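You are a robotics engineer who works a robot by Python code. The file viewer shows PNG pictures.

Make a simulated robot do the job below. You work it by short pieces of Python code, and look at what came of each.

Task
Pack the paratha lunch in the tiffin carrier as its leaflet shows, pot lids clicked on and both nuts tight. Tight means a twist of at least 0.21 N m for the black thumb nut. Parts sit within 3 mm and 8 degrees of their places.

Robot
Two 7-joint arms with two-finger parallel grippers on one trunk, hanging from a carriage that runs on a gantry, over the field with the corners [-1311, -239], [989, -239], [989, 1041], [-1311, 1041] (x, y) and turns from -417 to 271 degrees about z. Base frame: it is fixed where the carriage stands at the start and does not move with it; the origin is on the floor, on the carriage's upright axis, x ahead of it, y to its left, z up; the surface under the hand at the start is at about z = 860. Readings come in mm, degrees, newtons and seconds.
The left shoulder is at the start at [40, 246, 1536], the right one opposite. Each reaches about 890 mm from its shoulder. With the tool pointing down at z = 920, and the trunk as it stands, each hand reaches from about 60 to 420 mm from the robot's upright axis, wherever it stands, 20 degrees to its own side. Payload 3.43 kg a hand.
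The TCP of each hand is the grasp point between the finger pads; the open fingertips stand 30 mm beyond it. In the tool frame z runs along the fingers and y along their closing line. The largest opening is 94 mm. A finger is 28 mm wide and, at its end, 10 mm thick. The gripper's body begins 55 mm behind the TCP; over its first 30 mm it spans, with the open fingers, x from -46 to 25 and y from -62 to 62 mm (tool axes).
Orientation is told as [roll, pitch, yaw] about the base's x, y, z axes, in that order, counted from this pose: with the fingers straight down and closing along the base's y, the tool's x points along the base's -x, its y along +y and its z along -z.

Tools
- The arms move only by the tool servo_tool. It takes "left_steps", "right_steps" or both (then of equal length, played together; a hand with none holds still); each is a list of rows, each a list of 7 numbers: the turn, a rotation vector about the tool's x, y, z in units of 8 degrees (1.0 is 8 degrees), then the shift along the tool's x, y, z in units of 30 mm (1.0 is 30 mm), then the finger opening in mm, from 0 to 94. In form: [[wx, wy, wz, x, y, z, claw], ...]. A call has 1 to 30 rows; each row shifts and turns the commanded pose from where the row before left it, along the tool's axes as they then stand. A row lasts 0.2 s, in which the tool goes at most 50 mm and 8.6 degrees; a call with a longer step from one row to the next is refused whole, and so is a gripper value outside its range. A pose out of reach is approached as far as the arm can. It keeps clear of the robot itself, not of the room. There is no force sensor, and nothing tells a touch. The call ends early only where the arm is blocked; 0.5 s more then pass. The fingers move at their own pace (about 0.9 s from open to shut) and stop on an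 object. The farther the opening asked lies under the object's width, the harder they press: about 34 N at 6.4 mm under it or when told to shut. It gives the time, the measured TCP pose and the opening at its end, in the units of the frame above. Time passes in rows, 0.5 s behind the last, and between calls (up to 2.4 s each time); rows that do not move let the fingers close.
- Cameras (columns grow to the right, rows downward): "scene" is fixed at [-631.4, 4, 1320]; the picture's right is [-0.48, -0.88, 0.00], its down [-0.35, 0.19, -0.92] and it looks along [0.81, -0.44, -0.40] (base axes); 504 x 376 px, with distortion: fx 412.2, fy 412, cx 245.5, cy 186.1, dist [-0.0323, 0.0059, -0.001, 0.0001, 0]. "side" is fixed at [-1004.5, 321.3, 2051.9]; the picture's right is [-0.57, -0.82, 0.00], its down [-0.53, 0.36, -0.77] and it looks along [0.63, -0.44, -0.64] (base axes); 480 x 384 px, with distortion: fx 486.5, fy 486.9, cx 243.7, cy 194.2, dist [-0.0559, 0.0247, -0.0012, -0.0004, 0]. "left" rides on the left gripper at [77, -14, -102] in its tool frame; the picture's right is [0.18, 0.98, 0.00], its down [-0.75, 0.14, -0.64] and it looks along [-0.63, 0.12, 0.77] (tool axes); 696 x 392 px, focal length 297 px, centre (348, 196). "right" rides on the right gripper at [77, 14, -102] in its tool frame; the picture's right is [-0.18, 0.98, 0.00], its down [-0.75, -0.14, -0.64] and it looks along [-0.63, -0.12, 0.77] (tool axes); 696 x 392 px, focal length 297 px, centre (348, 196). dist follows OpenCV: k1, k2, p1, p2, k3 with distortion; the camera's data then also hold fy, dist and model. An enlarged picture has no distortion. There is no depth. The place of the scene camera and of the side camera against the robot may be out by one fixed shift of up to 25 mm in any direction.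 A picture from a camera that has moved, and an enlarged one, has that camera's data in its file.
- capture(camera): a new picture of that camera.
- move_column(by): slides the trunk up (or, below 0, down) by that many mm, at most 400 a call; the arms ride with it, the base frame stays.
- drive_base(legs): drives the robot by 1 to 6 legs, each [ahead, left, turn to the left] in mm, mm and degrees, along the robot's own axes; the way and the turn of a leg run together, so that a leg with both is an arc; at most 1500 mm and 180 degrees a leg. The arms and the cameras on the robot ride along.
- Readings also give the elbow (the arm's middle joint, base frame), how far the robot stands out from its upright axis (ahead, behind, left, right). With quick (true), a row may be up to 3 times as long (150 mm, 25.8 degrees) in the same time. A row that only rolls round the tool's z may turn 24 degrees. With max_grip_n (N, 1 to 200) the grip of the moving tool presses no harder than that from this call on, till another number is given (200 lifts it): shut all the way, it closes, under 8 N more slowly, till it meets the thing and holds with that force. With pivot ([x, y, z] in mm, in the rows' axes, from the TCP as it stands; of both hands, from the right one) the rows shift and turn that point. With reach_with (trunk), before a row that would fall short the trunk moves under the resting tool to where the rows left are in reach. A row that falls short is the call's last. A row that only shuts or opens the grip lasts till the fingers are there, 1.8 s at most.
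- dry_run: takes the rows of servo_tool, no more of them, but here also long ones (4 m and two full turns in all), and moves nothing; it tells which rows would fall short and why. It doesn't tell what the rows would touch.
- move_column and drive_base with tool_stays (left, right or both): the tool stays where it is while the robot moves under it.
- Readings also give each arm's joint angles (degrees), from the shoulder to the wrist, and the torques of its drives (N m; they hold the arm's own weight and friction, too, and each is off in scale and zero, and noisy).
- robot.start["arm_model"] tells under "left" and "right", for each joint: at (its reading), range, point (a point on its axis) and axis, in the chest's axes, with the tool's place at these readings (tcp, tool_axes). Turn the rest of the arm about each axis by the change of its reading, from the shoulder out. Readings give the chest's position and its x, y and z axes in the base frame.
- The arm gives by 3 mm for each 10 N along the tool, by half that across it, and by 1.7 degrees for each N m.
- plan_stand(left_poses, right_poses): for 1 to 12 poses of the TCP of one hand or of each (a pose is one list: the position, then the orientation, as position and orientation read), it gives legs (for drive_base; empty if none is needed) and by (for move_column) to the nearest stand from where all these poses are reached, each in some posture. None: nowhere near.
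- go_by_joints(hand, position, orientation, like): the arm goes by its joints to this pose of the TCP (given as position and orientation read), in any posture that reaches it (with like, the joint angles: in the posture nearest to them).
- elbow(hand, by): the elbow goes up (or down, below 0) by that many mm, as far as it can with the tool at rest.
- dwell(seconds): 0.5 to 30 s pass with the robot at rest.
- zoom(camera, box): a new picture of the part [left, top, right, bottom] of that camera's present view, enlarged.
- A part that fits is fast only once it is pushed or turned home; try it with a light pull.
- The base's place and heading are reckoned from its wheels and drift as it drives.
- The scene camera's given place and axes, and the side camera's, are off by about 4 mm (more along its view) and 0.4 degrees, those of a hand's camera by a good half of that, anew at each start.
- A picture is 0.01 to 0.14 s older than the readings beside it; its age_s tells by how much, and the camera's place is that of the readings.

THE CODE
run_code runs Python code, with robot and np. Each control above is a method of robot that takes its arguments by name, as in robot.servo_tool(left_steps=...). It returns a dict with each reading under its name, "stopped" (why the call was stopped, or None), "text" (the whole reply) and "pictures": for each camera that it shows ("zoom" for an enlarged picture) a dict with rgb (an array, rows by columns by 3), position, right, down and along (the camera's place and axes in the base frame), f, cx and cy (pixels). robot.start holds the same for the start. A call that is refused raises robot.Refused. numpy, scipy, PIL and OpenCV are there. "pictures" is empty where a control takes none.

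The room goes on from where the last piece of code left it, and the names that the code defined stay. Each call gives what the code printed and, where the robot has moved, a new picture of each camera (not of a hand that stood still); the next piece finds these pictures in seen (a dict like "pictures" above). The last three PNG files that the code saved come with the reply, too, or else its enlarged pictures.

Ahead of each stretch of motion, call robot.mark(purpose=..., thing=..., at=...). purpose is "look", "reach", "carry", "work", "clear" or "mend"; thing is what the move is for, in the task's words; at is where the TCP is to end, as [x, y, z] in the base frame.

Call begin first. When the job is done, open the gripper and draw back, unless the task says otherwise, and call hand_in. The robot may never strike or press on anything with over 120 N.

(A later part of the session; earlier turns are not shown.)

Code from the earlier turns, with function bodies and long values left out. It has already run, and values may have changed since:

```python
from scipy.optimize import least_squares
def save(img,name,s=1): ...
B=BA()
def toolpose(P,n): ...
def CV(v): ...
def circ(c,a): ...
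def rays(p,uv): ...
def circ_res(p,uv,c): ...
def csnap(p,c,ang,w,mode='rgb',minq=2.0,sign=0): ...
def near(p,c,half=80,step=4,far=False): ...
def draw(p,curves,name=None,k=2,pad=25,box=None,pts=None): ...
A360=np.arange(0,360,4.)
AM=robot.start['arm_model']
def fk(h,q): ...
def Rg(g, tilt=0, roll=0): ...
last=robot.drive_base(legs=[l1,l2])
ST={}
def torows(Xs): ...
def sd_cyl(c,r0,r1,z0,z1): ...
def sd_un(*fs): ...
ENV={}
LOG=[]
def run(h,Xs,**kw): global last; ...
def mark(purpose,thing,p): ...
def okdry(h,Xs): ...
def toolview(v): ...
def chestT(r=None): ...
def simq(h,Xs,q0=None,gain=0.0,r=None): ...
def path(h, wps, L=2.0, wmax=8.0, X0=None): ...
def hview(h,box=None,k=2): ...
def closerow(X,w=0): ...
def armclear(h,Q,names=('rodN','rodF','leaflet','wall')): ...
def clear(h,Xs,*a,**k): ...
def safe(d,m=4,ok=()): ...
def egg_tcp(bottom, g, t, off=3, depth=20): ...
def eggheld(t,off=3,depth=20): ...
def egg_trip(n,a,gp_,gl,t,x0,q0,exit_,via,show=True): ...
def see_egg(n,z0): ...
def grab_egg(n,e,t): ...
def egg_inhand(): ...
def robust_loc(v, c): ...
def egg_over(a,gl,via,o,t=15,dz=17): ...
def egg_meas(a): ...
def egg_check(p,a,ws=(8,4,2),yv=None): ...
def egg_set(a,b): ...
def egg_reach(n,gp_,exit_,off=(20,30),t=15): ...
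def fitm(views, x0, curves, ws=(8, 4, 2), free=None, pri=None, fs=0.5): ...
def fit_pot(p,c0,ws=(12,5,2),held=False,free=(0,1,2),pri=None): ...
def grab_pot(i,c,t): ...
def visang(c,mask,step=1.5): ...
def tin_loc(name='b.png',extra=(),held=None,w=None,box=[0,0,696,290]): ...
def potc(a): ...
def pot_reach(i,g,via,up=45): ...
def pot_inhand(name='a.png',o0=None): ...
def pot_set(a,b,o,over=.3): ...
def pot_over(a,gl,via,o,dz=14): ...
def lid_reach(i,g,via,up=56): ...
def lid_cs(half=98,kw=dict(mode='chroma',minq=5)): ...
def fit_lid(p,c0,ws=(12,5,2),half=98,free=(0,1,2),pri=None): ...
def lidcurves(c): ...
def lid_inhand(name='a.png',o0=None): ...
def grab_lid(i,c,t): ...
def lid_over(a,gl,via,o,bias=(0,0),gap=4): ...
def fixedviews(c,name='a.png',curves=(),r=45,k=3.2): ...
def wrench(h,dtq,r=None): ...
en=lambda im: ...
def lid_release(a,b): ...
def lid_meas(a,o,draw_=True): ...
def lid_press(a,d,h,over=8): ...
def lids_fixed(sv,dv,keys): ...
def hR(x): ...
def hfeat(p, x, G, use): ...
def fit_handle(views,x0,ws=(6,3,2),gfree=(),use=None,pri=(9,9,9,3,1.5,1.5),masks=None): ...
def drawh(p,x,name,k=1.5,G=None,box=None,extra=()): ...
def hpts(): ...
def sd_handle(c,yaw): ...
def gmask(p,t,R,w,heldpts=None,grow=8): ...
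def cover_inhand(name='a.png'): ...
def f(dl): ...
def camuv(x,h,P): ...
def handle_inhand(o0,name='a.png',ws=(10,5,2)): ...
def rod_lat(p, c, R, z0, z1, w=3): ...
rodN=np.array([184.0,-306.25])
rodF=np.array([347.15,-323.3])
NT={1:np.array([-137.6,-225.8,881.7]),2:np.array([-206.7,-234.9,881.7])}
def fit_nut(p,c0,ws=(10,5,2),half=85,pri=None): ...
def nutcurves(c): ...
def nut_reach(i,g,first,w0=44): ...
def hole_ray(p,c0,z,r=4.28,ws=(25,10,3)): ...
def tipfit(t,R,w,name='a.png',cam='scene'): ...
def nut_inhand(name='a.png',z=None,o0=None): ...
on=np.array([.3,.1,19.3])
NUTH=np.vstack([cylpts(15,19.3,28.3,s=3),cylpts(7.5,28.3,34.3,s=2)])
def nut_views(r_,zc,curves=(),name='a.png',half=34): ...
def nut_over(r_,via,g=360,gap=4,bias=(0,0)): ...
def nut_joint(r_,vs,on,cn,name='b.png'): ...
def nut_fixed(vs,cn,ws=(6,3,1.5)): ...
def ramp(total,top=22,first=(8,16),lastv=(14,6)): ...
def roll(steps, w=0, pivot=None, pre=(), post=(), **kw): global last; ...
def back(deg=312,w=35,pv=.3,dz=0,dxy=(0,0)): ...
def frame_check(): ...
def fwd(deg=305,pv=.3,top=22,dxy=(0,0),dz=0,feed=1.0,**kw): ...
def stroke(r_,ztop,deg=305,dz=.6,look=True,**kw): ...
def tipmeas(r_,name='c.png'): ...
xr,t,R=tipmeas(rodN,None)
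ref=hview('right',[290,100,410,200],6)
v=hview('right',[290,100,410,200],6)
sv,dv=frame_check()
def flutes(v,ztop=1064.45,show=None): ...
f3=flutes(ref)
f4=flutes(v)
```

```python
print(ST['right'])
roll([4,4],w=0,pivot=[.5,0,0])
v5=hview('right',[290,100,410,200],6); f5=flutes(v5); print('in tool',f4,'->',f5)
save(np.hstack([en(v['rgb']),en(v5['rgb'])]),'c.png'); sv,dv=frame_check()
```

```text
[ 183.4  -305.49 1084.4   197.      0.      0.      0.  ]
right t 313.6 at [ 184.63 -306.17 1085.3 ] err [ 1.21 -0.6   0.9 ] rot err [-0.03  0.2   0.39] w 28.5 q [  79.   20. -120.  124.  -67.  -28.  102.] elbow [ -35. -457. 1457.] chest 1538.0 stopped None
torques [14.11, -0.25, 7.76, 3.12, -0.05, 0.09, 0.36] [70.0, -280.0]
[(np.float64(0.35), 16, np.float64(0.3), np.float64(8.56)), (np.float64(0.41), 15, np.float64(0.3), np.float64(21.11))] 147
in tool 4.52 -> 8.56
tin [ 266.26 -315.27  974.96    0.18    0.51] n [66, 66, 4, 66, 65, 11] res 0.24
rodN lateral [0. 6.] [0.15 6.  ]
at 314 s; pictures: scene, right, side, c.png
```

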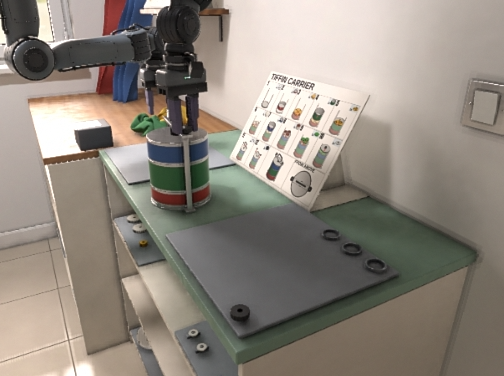

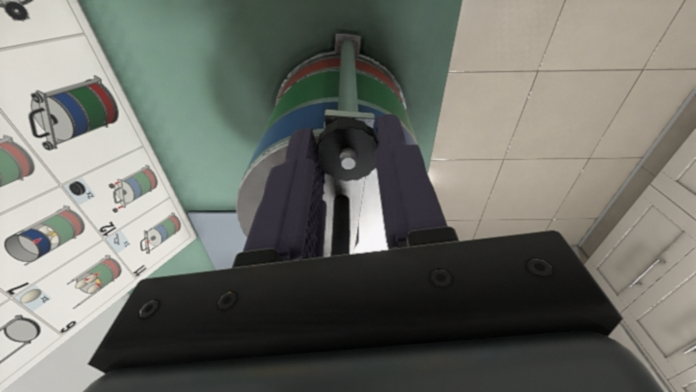

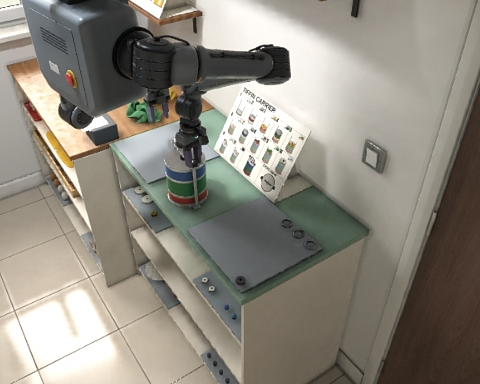

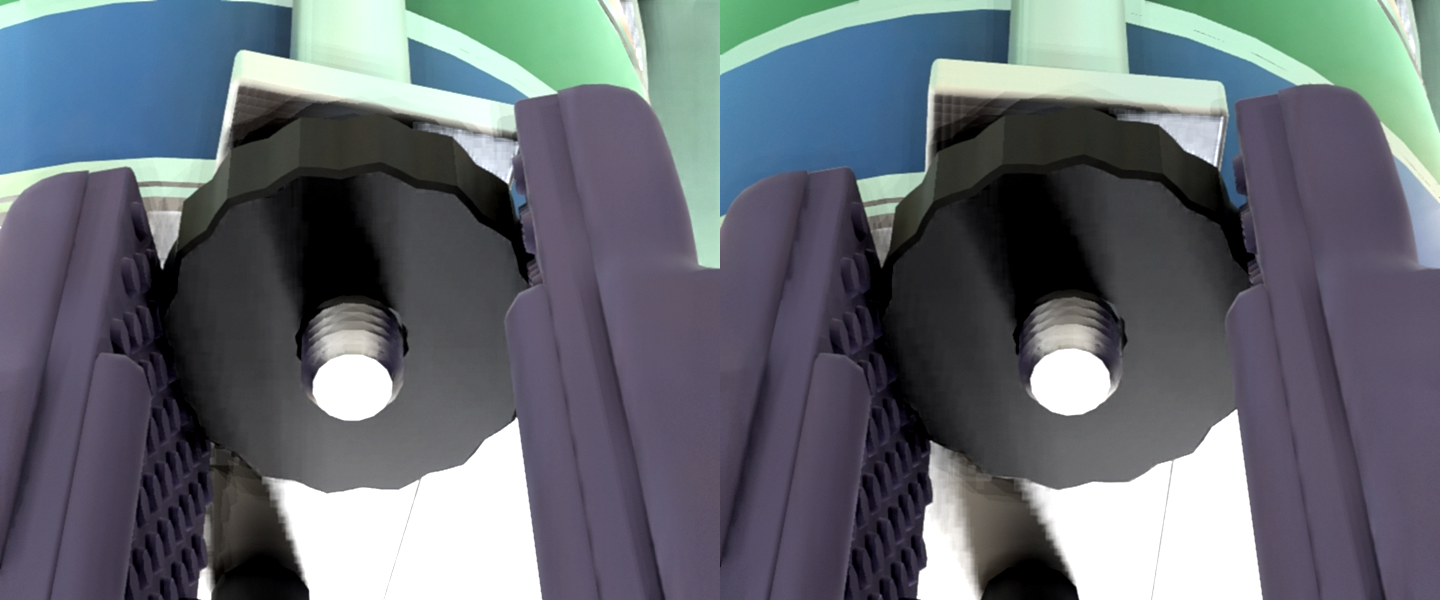

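```python
roll([2.5,2.5],w=0,pivot=[.5,0,0])
v6=hview('right',[290,100,410,200],6); f6=flutes(v6); print('in tool',f5,'->',f6)
save(np.hstack([en(v5['rgb']),en(v6['rgb'])]),'c.png'); sv,dv=frame_check()
```

```text
right t 314.2 at [ 185.13 -306.87 1084.9 ] err [ 1.71 -1.26  0.5 ] rot err [-0.11  0.09  1.09] w 28.5 q [  78.   20. -120.  124.  -68.  -28.  107.] elbow [ -33. -456. 1453.] chest 1538.0 stopped None
torques [14.64, 0.71, 8.24, 2.75, 0.04, 0.28, 0.5] [60.0, -290.0]
[(np.float64(0.4), 16, np.float64(0.3), np.float64(10.12)), (np.float64(0.55), 15, np.float64(0.29), np.float64(22.58))] 149
in tool 8.56 -> 10.12
tin [ 266.25 -315.25  974.97    0.18    0.52] n [66, 66, 4, 65, 65, 14] res 0.24
rodN lateral [0. 6.] [0.15 6.  ]
at 314 s; pictures: scene, right, side, c.png
```

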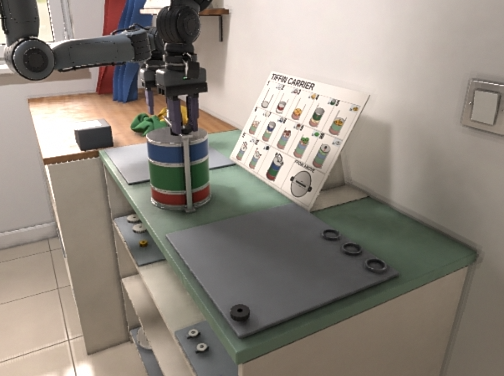

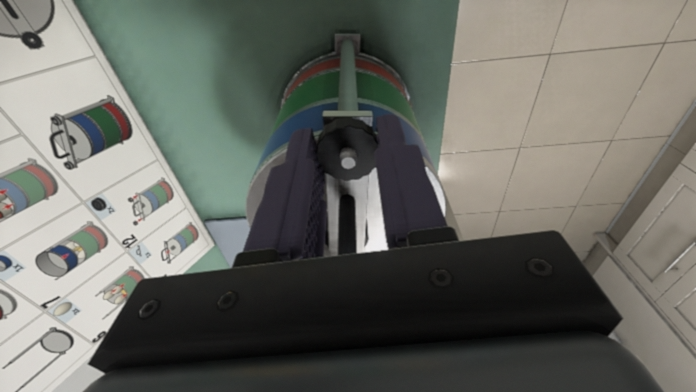

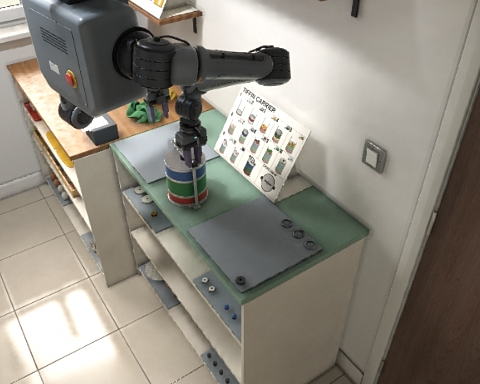

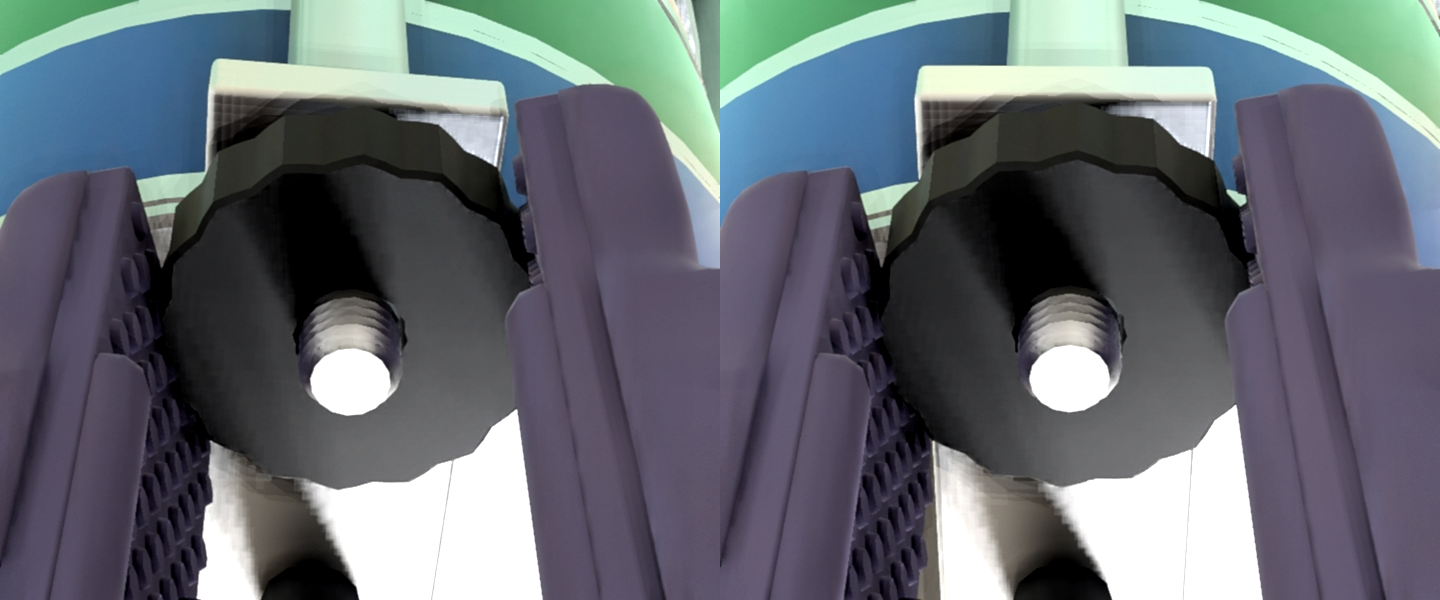

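```python
ENV['nutN']=sd_un(sd_cyl(rodN,0,15,1055.4,1064.5),sd_cyl(rodN,0,8,1050,1056))
ST['right'][:3]+=[.5,-.5,.6]
x0=ST['right'].copy(); x1=x0.copy(); x1[6]=42
w=[dict(d=[0,0,34],v=17),dict(p=[90,-320,1128],g=215,v=40),dict(p=[-90,-290,1040],g=275),dict(p=NT[2]+[15,-10,100],g=312),dict(p=NT[2]+[0,0,52],v=25,g=315)]
X=np.vstack([x0,x1,path('right',w,L=2.5,X0=x1)[1:]])
d=clear('right',X[1:],thr=20,sub=3); Q,e_=simq('right',X); armclear('right',Q); print(e_.max().round(1),np.round(Q.min(0)),np.round(Q.max(0)))
if safe(d,2) and okdry('right',X):
    mark('reach','black thumb nut',NT[2]+[0,0,20]); run('right',X)
    vn=hview('right',[290,70,410,170],6); p=CV(vn); t,R=toolpose(B.p,vn['pose']); print('tcp',t,ST['right'][:3])
    zt=.5*(t[2]+ST['right'][2])+.2
    x,rr,n=hole_ray(p,NT[2],881.7+t[2]-zt,ws=(25,8,3)); print(x,rr,n); tt=t+(NT[2]-x[:3]); print('tcp by nut',tt)
    H_,W_=p['rgb'].shape[:2]; draw(p,nutcurves(x),'b.png',k=1.3,box=[0,0,W_,H_]); _=tipfit(tt,R,42,'a.png')
    nut_views(rodN,1066.6,nutcurves(np.r_[rodN,1064.4]),'c.png')
```

```text
rows 23 clear: tip-nutN 5.9@1086, tip-handle 8.4@1086, tip-rodN 16.4@1086
forearm {} q end [  45.   80. -127.  105.   -9.  -22. -116.] elbow [-320. -230. 1467.]
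0.2 [  45.   20. -128.  105.  -69.  -37. -116.] [  85.   87. -118.  137.   -9.  -22.  109.]
right t 319.9 at [-204.66 -235.09  933.8 ] err [ 2.04 -0.19  0.1 ] rot err [-0.14  0.14 -0.21] w 42.5 q [  44.   81. -126.  106.   -9.  -22. -116.] elbow [-320. -224. 1467.] chest 1534.7 stopped None
tcp [-205.02 -235.46  933.6 ] [-206.7 -234.9  933.7]
[-205.13 -235.65  881.45    4.37] 0.7 [58]
tcp by nut [-206.58 -234.71  933.85]
at 320 s; pictures: scene, right, side, b.png, a.png, c.png
```

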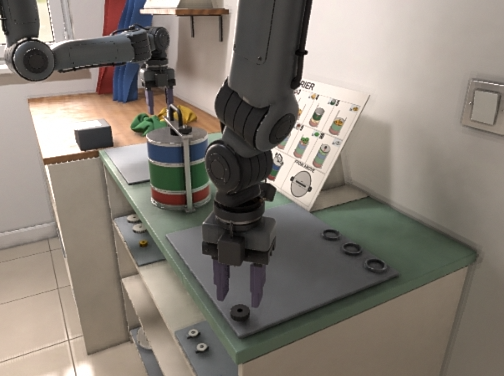

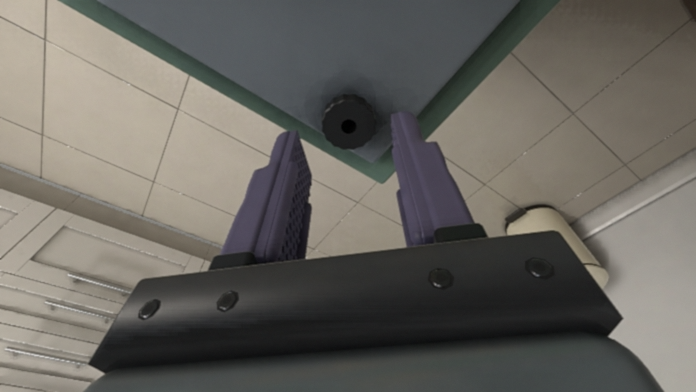

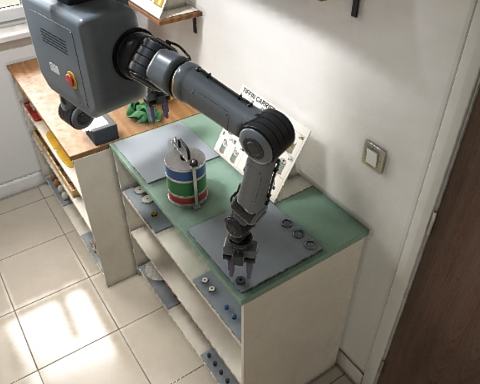

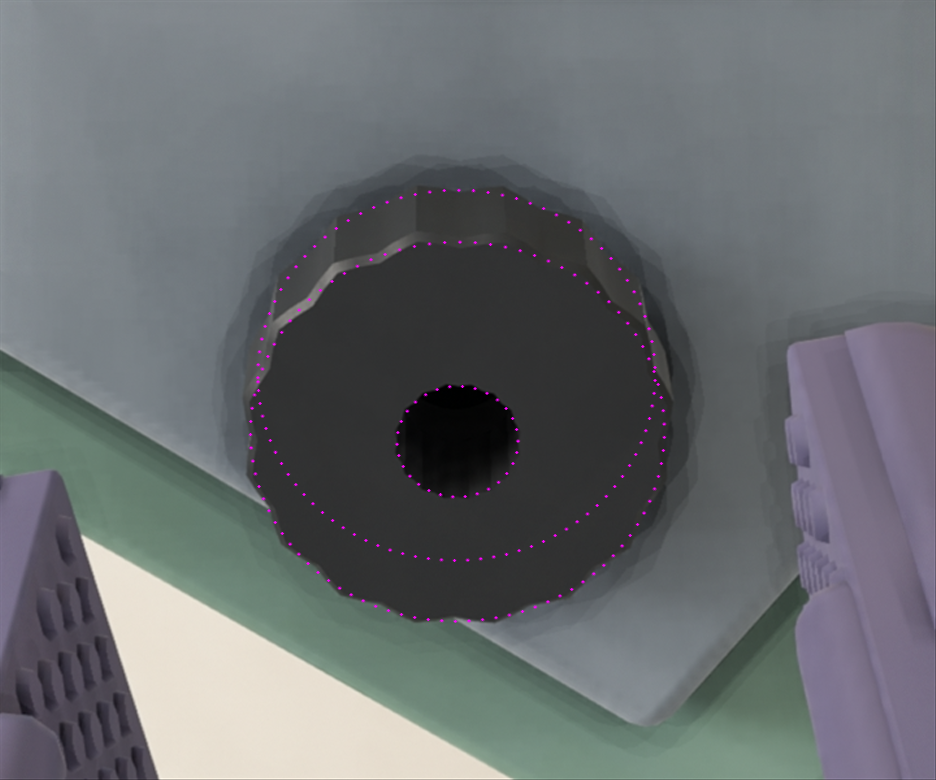

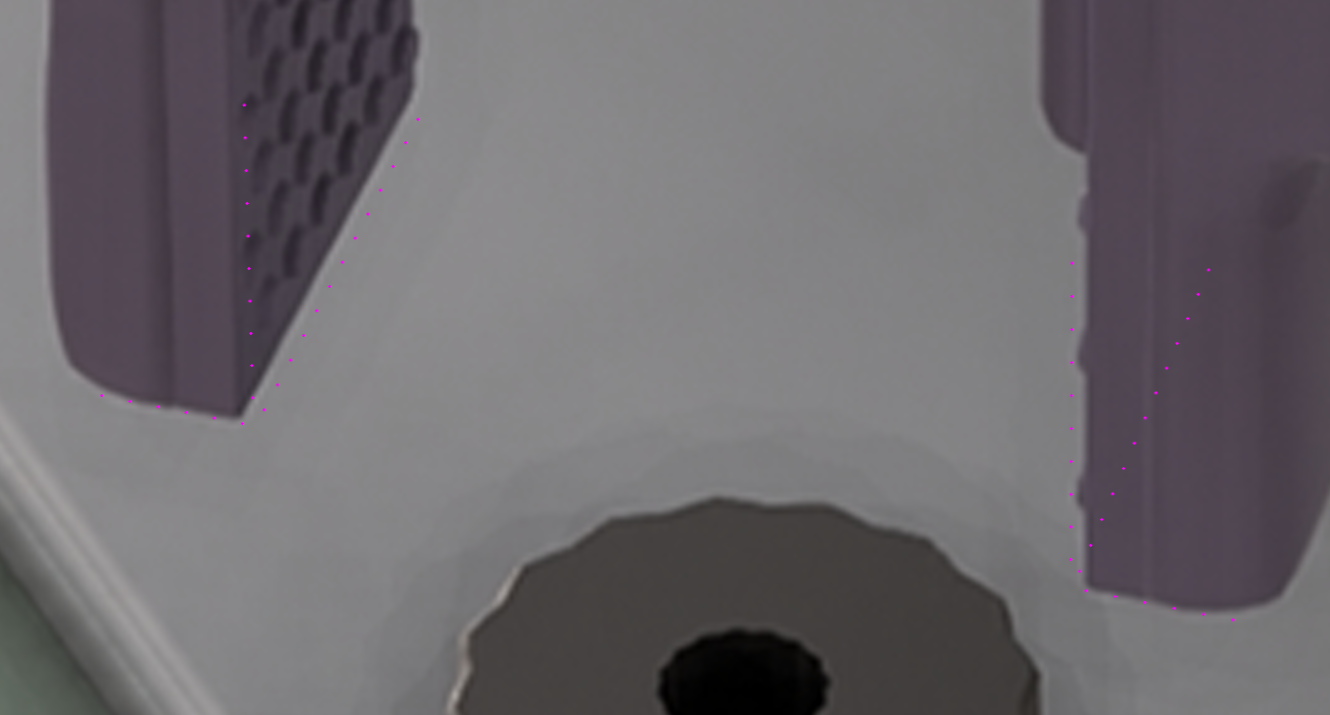

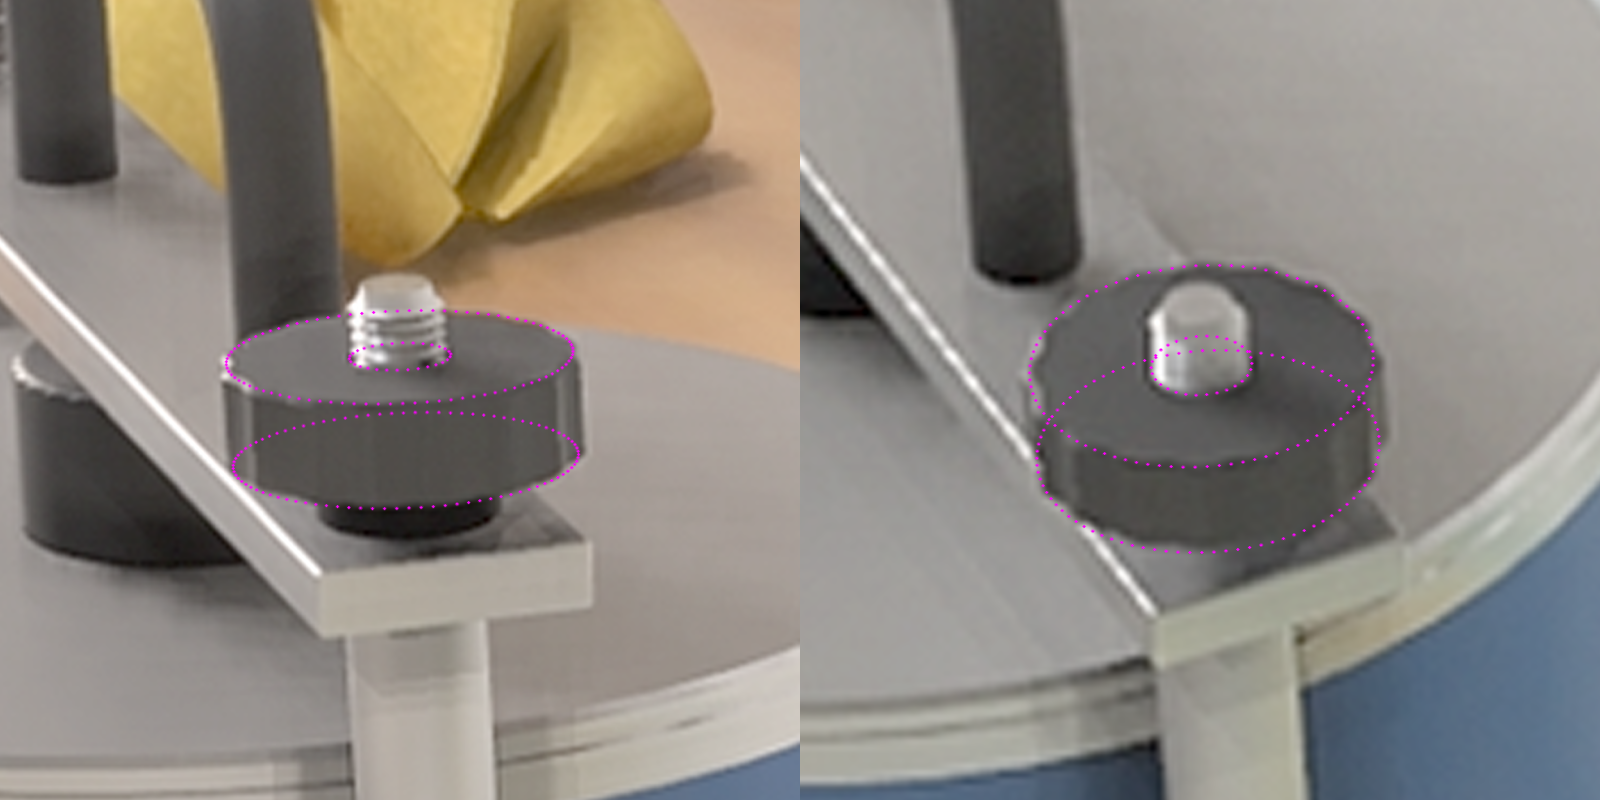

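```python
import inspect
gp=ST['right'][:3]+np.array([0.1,-0.4,-32.])
X=path('right',[dict(p=gp,v=14)])
print(np.round(X,1))
mark('reach','black thumb nut',gp)
run('right',closerow(X),max_grip_n=12)
del ENV['nut2']
on2=nut_inhand('a.png',o0=on)
print(last['right_opening'] if 'right_opening' in last else [k for k in last])
```

```text
[[-206.7 -234.9  933.7  315.     0.     0.    42. ]
 [-206.7 -234.9  930.9  315.     0.     0.    42. ]
 [-206.7 -235.   923.   315.     0.     0.    42. ]
 [-206.6 -235.2  912.4  315.     0.     0.    42. ]
 [-206.6 -235.3  904.5  315.     0.     0.    42. ]
 [-206.6 -235.3  901.7  315.     0.     0.    42. ]]
right t 322.7 at [-205.66 -235.89  901.7 ] err [ 0.94 -0.59  0.  ] rot err [ 0.    0.   -0.31] w 28.5 q [  37.   76. -121.   99.   -7.  -21. -115.] elbow [-309. -234. 1439.] chest 1537.0 stopped None
nut in hand [ 0.54  0.16 18.26] 0.54 [60, 69, 53]
['stopped', 'text', 'time_s', 'left_position', 'left_orientation', 'left_width', 'left_joint angles', 'left_joint torques', 'left_elbow', 'right_position', 'right_orientation', 'right_width', 'right_joint angles', 'right_joint torques', 'right_elbow', "right joints allow a turn about the tool's z of", 'trunk travel left (down, up)', 'robot x, y, heading', 'stands out', 'chest position', 'chest axes', 'pictures']
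at 323 s; pictures: scene, right, side, a.png
```

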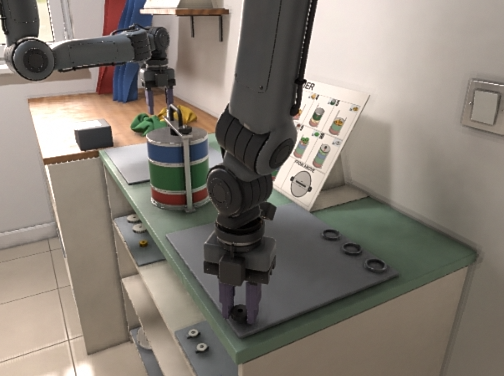

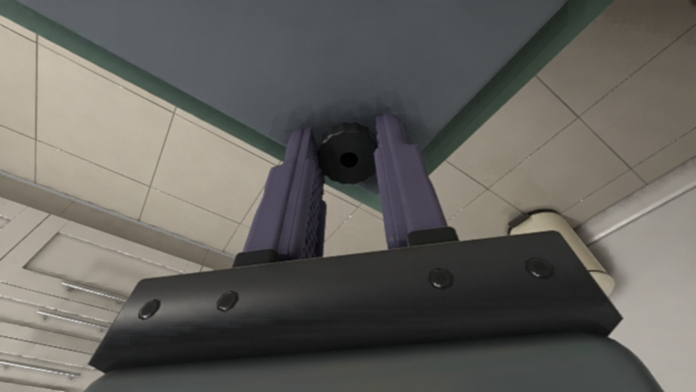

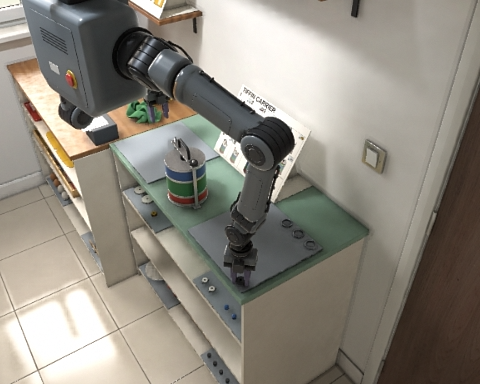

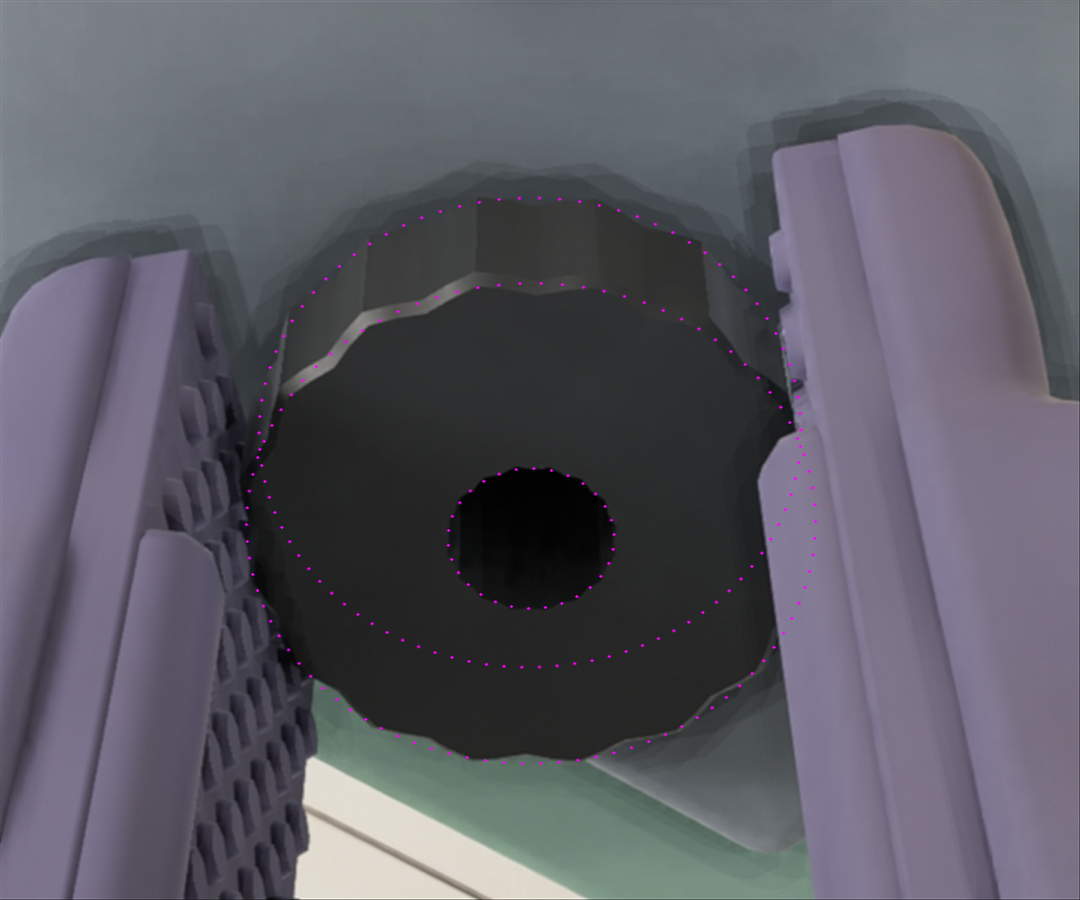

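```python
on1=on.copy(); on=np.array([0.45,0.15,18.9])
for g in (400,430,450,470):
    T=np.r_[rodF,1070.3+4+15]-Rg(g)@on
    via=[dict(p=[-20,-310,1075],v=70),dict(p=[150,-345,1145],v=60),dict(p=[300,-335,1150],v=45)]
    X=path('right',[dict(d=[0,0,45],v=20)]+via+[dict(p=T+[0,0,30],g=g,v=30),dict(p=T,v=12)],L=2.5)
    d=clear('right',X,NUTH,thr=25,sub=3,skip=('table','trays'),wfix=30); Q,e=simq('right',X); armclear('right',Q); print(g,len(X),np.round(Q[-1]),np.round(Q.min(0)),np.round(Q.max(0)))
print(np.round(X,0))
```

```text
rows 28 clear: held-rodF 4.7@1108, tip-handle 8.9@1108, tip-rodF 13.3@1108, held-handle 19.7@1108, fin-handle 22.1@1108
forearm {} q end [  87.   -7. -118.  103.  -63.   -8. -101.] elbow [ 125. -443. 1508.]
400 29 [  87.   -7. -118.  103.  -63.   -8. -101.] [  37.   -7. -121.   99.  -77.  -38. -116.] [  90.   84. -105.  135.   -7.   -7.  -19.]
rows 32 clear: held-rodF 4.7@1108, tip-handle 8.7@1108, tip-rodF 13.3@1108, held-handle 19.9@1108, fin-handle 20.6@1108
forearm {} q end [  90.   -9. -121.  103.  -60.   -7. -130.] elbow [ 133. -441. 1522.]
430 33 [  90.   -9. -121.  103.  -60.   -7. -130.] [  37.   -9. -121.   99.  -77.  -38. -130.] [  93.   84. -105.  135.   -7.   -5.  -19.]
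rows 34 clear: held-rodF 4.6@1108, tip-handle 9.7@1108, tip-rodF 13.2@1108, held-handle 20.0@1108, fin-handle 21.3@1108
forearm {} q end [  93.  -11. -124.  103.  -56.   -5. -148.] elbow [ 141. -437. 1537.]
450 35 [  93.  -11. -124.  103.  -56.   -5. -148.] [  37.  -11. -124.   99.  -77.  -38. -148.] [  95.   84. -105.  135.   -7.   -3.  -19.]
rows 37 clear: held-rodF 4.5@1108, tip-handle 6.5@1108, tip-rodF 13.1@1108, fin-handle 19.7@1108, held-handle 20.2@1108
forearm {} q end [ 100.  -16. -131.  105.  -46.   -0. -163.] elbow [ 168. -421. 1575.]
470 38 [ 100.  -16. -131.  105.  -46.   -0. -163.] [  37.  -16. -131.   99.  -77.  -38. -163.] [ 103.   84. -105.  135.   -7.    1.  -19.]
[[-207. -235.  902.  315.    0.    0.    0.]
 [-207. -235.  906.  315.    0.    0.    0.]
 [-207. -235.  918.  315.    0.    0.    0.]
 [-200. -238.  938.  315.    0.    0.    0.]
 [-174. -248.  966.  315.    0.    0.    0.]
 [-127. -267. 1001.  315.    0.    0.    0.]
 [ -73. -288. 1038.  315.    0.    0.    0.]
 [ -20. -307. 1070.  315.    0.    0.    0.]
 [  34. -321. 1097.  315.    0.    0.    0.]
 [  88. -332. 1119.  315.    0.    0.    0.]
 [ 139. -340. 1136.  315.    0.    0.    0.]
 [ 187. -342. 1145.  315.    0.    0.    0.]
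 [ 232. -340. 1148.  315.    0.    0.    0.]
 [ 271. -337. 1149.  316.    0.    0.    0.]
 [ 295. -335. 1149.  320.    0.    0.    0.]
 [ 303. -334. 1149.  326.    0.    0.    0.]
 [ 306. -334. 1149.  334.    0.    0.    0.]
 [ 308. -333. 1148.  342.    0.    0.    0.]
 [ 311. -332. 1147.  350.    0.    0.    0.]
 [ 313. -332. 1147.  358.    0.    0.    0.]
 [ 315. -331. 1146.  366.    0.    0.    0.]
 [ 318. -331. 1146.  374.    0.    0.    0.]
 [ 320. -330. 1145.  382.    0.    0.    0.]
 [ 323. -330. 1144.  389.    0.    0.    0.]
 [ 325. -329. 1144.  397.    0.    0.    0.]
 [ 327. -328. 1143.  405.    0.    0.    0.]
 [ 330. -328. 1143.  413.    0.    0.    0.]
 [ 332. -327. 1142.  421.    0.    0.    0.]
 [ 335. -327. 1141.  429.    0.    0.    0.]
 [ 337. -326. 1141.  437.    0.    0.    0.]
 [ 339. -326. 1140.  445.    0.    0.    0.]
 [ 342. -325. 1140.  453.    0.    0.    0.]
 [ 344. -324. 1139.  460.    0.    0.    0.]
 [ 346. -324. 1136.  467.    0.    0.    0.]
 [ 347. -324. 1128.  470.    0.    0.    0.]
 [ 347. -324. 1118.  470.    0.    0.    0.]
 [ 347. -324. 1111.  470.    0.    0.    0.]
 [ 347. -324. 1108.  470.    0.    0.    0.]]
at 323 s; pictures: none, as the robot has not moved
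```

```python
print(last['robot x, y, heading'], last['chest position'], np.round(last['chest axes'],2) if not isinstance(last['chest axes'],dict) else last['chest axes'], B.p)
print(np.array(AM['right']['range']))
for h,x,r in LOG[-32:]:
    print(h,np.round(x,1),np.round(r[h+'_joint angles']),np.round(r[h+'_elbow']),r['time_s'])
c,Rch=chestT(); t,R,pts,axs=fk('right',np.array(last['right_joint angles'],float)); print(np.round(pts@Rch.T+c)); print(np.round(axs@Rch.T,2))
t,R,pts,axs=fk('left',np.array(last['left_joint angles'],float)); print(np.round(pts@Rch.T+c))
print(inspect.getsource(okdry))
```

```text
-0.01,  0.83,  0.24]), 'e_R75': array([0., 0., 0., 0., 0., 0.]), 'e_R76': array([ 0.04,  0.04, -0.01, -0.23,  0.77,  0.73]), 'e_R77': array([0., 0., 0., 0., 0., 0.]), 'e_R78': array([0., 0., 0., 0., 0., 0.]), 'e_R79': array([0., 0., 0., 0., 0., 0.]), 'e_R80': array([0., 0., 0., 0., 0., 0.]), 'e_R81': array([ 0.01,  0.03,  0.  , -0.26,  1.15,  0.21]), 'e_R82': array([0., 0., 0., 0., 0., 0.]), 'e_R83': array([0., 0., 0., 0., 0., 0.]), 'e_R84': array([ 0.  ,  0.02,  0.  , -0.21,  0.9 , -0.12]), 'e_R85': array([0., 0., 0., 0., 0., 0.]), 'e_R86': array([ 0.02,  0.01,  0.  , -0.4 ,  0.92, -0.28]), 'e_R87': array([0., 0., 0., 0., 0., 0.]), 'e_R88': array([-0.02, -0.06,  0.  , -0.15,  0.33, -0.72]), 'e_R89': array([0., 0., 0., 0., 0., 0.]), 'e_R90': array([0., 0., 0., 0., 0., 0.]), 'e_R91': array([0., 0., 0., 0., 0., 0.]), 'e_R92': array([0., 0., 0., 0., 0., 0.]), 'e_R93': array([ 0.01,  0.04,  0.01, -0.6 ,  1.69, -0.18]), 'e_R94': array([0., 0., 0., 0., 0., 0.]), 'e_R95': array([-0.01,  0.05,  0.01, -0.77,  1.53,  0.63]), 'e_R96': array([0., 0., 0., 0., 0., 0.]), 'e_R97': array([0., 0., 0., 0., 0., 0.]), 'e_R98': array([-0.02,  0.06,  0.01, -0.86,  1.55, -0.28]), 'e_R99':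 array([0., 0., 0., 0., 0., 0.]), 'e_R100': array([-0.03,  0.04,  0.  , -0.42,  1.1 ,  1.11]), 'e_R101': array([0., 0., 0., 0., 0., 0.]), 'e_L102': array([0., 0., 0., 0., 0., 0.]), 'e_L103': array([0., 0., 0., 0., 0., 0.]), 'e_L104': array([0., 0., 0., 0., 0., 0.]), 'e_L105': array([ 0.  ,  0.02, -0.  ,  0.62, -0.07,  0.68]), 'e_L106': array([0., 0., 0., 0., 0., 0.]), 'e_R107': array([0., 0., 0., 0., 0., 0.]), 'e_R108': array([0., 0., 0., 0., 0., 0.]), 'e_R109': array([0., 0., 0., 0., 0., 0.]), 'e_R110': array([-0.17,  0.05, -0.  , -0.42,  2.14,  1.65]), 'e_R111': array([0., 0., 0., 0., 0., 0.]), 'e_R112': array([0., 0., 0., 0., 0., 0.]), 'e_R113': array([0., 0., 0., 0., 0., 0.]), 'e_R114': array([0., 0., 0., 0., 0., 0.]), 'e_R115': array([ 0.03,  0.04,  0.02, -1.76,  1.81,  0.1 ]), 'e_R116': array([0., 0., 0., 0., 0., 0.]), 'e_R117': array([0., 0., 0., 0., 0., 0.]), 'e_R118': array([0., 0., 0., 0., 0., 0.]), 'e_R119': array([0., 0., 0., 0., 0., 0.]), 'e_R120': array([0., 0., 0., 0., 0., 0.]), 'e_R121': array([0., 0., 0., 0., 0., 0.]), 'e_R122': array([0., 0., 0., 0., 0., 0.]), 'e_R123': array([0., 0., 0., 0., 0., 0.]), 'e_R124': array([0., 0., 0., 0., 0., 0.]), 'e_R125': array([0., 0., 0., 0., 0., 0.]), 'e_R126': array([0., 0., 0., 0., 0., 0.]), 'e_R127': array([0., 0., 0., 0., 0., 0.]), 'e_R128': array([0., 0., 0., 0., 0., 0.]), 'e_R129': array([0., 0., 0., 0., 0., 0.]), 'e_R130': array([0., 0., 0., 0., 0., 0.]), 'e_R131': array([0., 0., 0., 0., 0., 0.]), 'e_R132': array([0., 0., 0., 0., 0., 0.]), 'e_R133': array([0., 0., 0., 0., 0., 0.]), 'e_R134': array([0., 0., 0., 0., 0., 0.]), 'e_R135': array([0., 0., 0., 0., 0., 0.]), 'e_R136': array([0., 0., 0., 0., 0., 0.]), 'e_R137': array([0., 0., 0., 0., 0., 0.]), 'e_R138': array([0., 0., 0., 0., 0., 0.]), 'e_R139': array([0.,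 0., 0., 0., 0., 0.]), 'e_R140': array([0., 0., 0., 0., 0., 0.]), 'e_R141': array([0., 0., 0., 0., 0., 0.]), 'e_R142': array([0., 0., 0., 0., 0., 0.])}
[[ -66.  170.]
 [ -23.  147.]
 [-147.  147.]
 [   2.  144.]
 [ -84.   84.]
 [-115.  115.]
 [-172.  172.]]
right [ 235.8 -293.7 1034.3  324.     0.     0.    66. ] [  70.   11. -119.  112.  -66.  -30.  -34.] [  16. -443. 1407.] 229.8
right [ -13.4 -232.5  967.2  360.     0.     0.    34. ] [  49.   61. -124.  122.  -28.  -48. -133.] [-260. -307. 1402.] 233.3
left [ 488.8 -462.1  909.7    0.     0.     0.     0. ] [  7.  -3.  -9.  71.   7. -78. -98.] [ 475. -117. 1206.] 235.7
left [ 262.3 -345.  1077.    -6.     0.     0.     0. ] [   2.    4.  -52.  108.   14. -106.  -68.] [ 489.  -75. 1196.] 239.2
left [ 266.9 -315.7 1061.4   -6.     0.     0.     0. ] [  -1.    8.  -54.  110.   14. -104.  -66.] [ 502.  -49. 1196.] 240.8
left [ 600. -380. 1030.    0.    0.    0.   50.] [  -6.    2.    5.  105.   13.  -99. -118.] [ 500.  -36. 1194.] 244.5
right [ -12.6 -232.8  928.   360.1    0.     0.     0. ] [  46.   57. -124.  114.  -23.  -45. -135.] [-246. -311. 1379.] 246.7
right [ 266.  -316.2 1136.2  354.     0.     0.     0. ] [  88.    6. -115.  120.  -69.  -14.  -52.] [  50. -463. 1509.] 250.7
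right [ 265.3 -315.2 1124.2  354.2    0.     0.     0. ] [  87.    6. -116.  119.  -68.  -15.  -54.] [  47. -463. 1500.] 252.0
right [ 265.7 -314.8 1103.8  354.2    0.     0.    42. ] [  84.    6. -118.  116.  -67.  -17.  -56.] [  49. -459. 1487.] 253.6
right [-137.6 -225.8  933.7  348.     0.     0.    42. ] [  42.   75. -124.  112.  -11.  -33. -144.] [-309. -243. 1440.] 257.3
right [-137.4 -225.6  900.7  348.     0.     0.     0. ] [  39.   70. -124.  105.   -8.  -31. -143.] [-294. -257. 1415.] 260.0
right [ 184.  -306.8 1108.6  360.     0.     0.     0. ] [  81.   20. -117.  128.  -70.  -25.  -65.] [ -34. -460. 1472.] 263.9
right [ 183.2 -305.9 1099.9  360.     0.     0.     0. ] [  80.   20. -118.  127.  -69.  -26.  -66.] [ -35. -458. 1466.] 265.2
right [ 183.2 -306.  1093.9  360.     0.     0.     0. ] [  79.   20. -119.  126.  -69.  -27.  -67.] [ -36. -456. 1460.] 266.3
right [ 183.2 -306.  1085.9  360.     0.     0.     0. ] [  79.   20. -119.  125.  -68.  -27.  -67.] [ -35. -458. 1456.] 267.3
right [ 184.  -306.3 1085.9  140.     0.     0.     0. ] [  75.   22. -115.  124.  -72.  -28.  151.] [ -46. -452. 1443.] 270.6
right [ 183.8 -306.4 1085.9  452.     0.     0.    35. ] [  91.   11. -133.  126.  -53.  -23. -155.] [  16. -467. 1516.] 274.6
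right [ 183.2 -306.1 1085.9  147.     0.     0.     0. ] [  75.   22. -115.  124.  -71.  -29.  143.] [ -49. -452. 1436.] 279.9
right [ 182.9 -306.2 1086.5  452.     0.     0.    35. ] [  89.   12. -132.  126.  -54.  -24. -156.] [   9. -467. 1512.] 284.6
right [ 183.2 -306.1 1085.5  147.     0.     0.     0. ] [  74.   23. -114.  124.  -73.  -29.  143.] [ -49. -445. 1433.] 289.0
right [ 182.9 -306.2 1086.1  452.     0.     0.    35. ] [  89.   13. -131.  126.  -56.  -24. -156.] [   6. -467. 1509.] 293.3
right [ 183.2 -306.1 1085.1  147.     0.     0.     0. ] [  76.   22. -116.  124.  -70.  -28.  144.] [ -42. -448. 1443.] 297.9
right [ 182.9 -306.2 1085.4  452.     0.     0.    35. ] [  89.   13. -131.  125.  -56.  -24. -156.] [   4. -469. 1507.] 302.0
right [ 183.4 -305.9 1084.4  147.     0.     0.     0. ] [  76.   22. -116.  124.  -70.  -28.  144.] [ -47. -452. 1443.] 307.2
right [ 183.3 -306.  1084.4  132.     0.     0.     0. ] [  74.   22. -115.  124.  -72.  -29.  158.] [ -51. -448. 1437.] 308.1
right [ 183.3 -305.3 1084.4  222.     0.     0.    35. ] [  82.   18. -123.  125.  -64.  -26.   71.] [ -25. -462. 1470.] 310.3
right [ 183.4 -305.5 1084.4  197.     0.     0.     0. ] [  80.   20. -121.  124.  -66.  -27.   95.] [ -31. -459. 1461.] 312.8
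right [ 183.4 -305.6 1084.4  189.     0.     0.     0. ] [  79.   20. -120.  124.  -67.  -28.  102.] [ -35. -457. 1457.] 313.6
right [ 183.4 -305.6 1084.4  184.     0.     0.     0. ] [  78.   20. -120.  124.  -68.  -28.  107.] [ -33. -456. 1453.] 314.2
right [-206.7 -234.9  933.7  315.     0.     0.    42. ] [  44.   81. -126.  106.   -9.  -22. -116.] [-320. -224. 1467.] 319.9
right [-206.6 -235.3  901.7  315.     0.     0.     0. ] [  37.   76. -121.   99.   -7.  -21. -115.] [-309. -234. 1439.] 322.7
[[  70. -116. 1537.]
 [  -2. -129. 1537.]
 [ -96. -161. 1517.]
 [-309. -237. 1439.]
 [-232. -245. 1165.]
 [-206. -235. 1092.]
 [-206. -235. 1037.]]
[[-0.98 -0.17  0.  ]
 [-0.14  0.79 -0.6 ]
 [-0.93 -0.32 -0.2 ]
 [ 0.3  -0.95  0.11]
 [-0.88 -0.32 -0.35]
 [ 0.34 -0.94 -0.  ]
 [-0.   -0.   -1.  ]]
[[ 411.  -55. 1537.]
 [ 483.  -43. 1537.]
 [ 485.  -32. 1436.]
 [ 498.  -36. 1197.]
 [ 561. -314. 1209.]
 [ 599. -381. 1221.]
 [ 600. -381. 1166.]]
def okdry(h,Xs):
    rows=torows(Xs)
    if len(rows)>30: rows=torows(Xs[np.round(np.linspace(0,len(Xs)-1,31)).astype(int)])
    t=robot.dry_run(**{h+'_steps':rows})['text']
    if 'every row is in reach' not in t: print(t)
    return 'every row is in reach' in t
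at 323 s; pictures: none, as the robot has not moved
```

```python
g=452
T2=np.r_[rodF+np.array([0.2,-0.2]),1138.]-Rg(g)@np.r_[on[:2],0]
wps=[dict(d=[0,0,45],v=20),dict(p=[-20,-300,1080],g=375,v=50),dict(p=[150,-335,1152],g=415,v=45),dict(p=[300,-330,1160],g=447,v=36),dict(p=T2+[0,0,14],g=g,v=22),dict(p=T2,v=10)]
X=path('right',wps,L=2.5)
print(np.round(X,0))
d=clear('right',X,NUTH,thr=40,sub=3,skip=('table','trays'),wfix=30); Q,e=simq('right',X); armclear('right',Q); print(np.round(Q.min(0)),np.round(Q.max(0)))
print(okdry('right',X))
# strokes
Xe=X[np.round(np.linspace(0,len(X)-1,12)).astype(int)]
Xs=np.vstack([Xe,[np.r_[T2[:2],1085,g-a,0,0,0] for a in np.linspace(0,315,15)]])
print(robot.dry_run(right_steps=torows(Xs))['text'])
Q,e=simq('right',Xs); print(np.round(Q[11:]))
```

```text
[[-207. -235.  902.  315.    0.    0.    0.]
 [-207. -235.  906.  315.    0.    0.    0.]
 [-207. -235.  918.  315.    0.    0.    0.]
 [-203. -236.  936.  316.    0.    0.    0.]
 [-191. -241.  955.  320.    0.    0.    0.]
 [-169. -248.  973.  327.    0.    0.    0.]
 [-144. -257.  991.  335.    0.    0.    0.]
 [-120. -265. 1009.  343.    0.    0.    0.]
 [ -95. -274. 1027.  351.    0.    0.    0.]
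 [ -70. -283. 1044.  359.    0.    0.    0.]
 [ -45. -291. 1062.  367.    0.    0.    0.]
 [ -17. -299. 1079.  375.    0.    0.    0.]
 [  14. -307. 1094.  383.    0.    0.    0.]
 [  48. -314. 1109.  391.    0.    0.    0.]
 [  82. -321. 1123.  399.    0.    0.    0.]
 [ 116. -328. 1137.  407.    0.    0.    0.]
 [ 151. -332. 1148.  415.    0.    0.    0.]
 [ 186. -334. 1154.  423.    0.    0.    0.]
 [ 222. -333. 1156.  430.    0.    0.    0.]
 [ 258. -331. 1158.  438.    0.    0.    0.]
 [ 290. -330. 1158.  444.    0.    0.    0.]
 [ 317. -328. 1157.  449.    0.    0.    0.]
 [ 336. -325. 1152.  451.    0.    0.    0.]
 [ 345. -324. 1146.  452.    0.    0.    0.]
 [ 347. -324. 1140.  452.    0.    0.    0.]
 [ 347. -324. 1138.  452.    0.    0.    0.]]
rows 25 clear: tip-handle 23.6@1138, held-handle 29.3@1158, held-rodF 33.3@1138, tip-rodF 38.9@1138
forearm {} q end [  88.   -5. -113.  105.  -68.   -8. -153.] elbow [ 115. -447. 1514.]
[  37.   -5. -121.   99.  -76.  -39. -153.] [  88.   85. -108.  137.   -7.   -8. -115.]
True
every row is in reach
[[  86.   -4. -111.  105.  -71.   -9. -154.]
 [  82.   -6. -118.   99.  -65.  -12. -157.]
 [  75.   -3. -111.   98.  -72.  -17. -138.]
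 [  74.   -3. -109.   97.  -74.  -18. -117.]
 [  73.   -3. -109.   97.  -74.  -19.  -94.]
 [  73.   -2. -108.   97.  -75.  -19.  -72.]
 [  72.   -2. -108.   97.  -75.  -19.  -50.]
 [  72.   -2. -107.   97.  -76.  -20.  -27.]
 [  72.   -2. -107.   97.  -76.  -20.   -5.]
 [  72.   -2. -107.   97.  -76.  -20.   17.]
 [  72.   -2. -107.   97.  -76.  -20.   40.]
 [  72.   -2. -107.   97.  -76.  -20.   62.]
 [  72.   -2. -107.   97.  -76.  -20.   85.]
 [  72.   -2. -107.   97.  -76.  -20.  107.]
 [  72.   -2. -107.   97.  -76.  -20.  130.]
 [  71.   -2. -106.   97.  -77.  -20.  152.]]
at 323 s; pictures: scene, side
```

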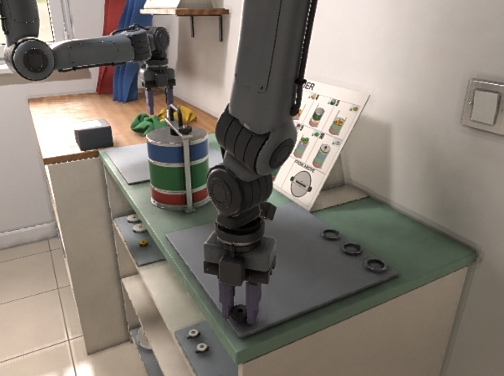

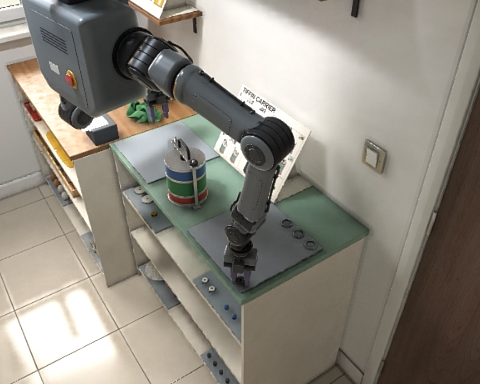

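```python
mark('carry','black thumb nut',T2)
run('right',X)
o2=nut_inhand('a.png',o0=on)
v=hview('right',[250,30,450,200],4); p=CV(v)
cur=[circ([*rodF,1070.5,3],A360[::3]),circ([*rodF,1050.5,3],A360[::3])]
H_,W_=p['rgb'].shape[:2]; draw(p,cur,'b.png',k=1,box=[0,0,W_,H_]); print(toolpose(B.p,v['pose']))
```

```text
right t 328.0 at [ 349.93 -325.6  1137.9 ] err [ 2.71 -1.64 -0.1 ] rot err [-0.    0.1  -0.21] w 28.5 q [  90.   -6. -114.  105.  -66.   -6. -152.] elbow [ 121. -444. 1524.] chest 1534.2 stopped None
nut in hand [ 0.7   0.16 18.22] 0.56 [60, 72, 63]
(array([ 349.83, -325.49, 1137.41]), array([[-0.03,  1.  , -0.  ],
       [ 1.  ,  0.03,  0.  ],
       [ 0.  , -0.  , -1.  ]]))
at 328 s; pictures: scene, right, side, a.png, b.png
```

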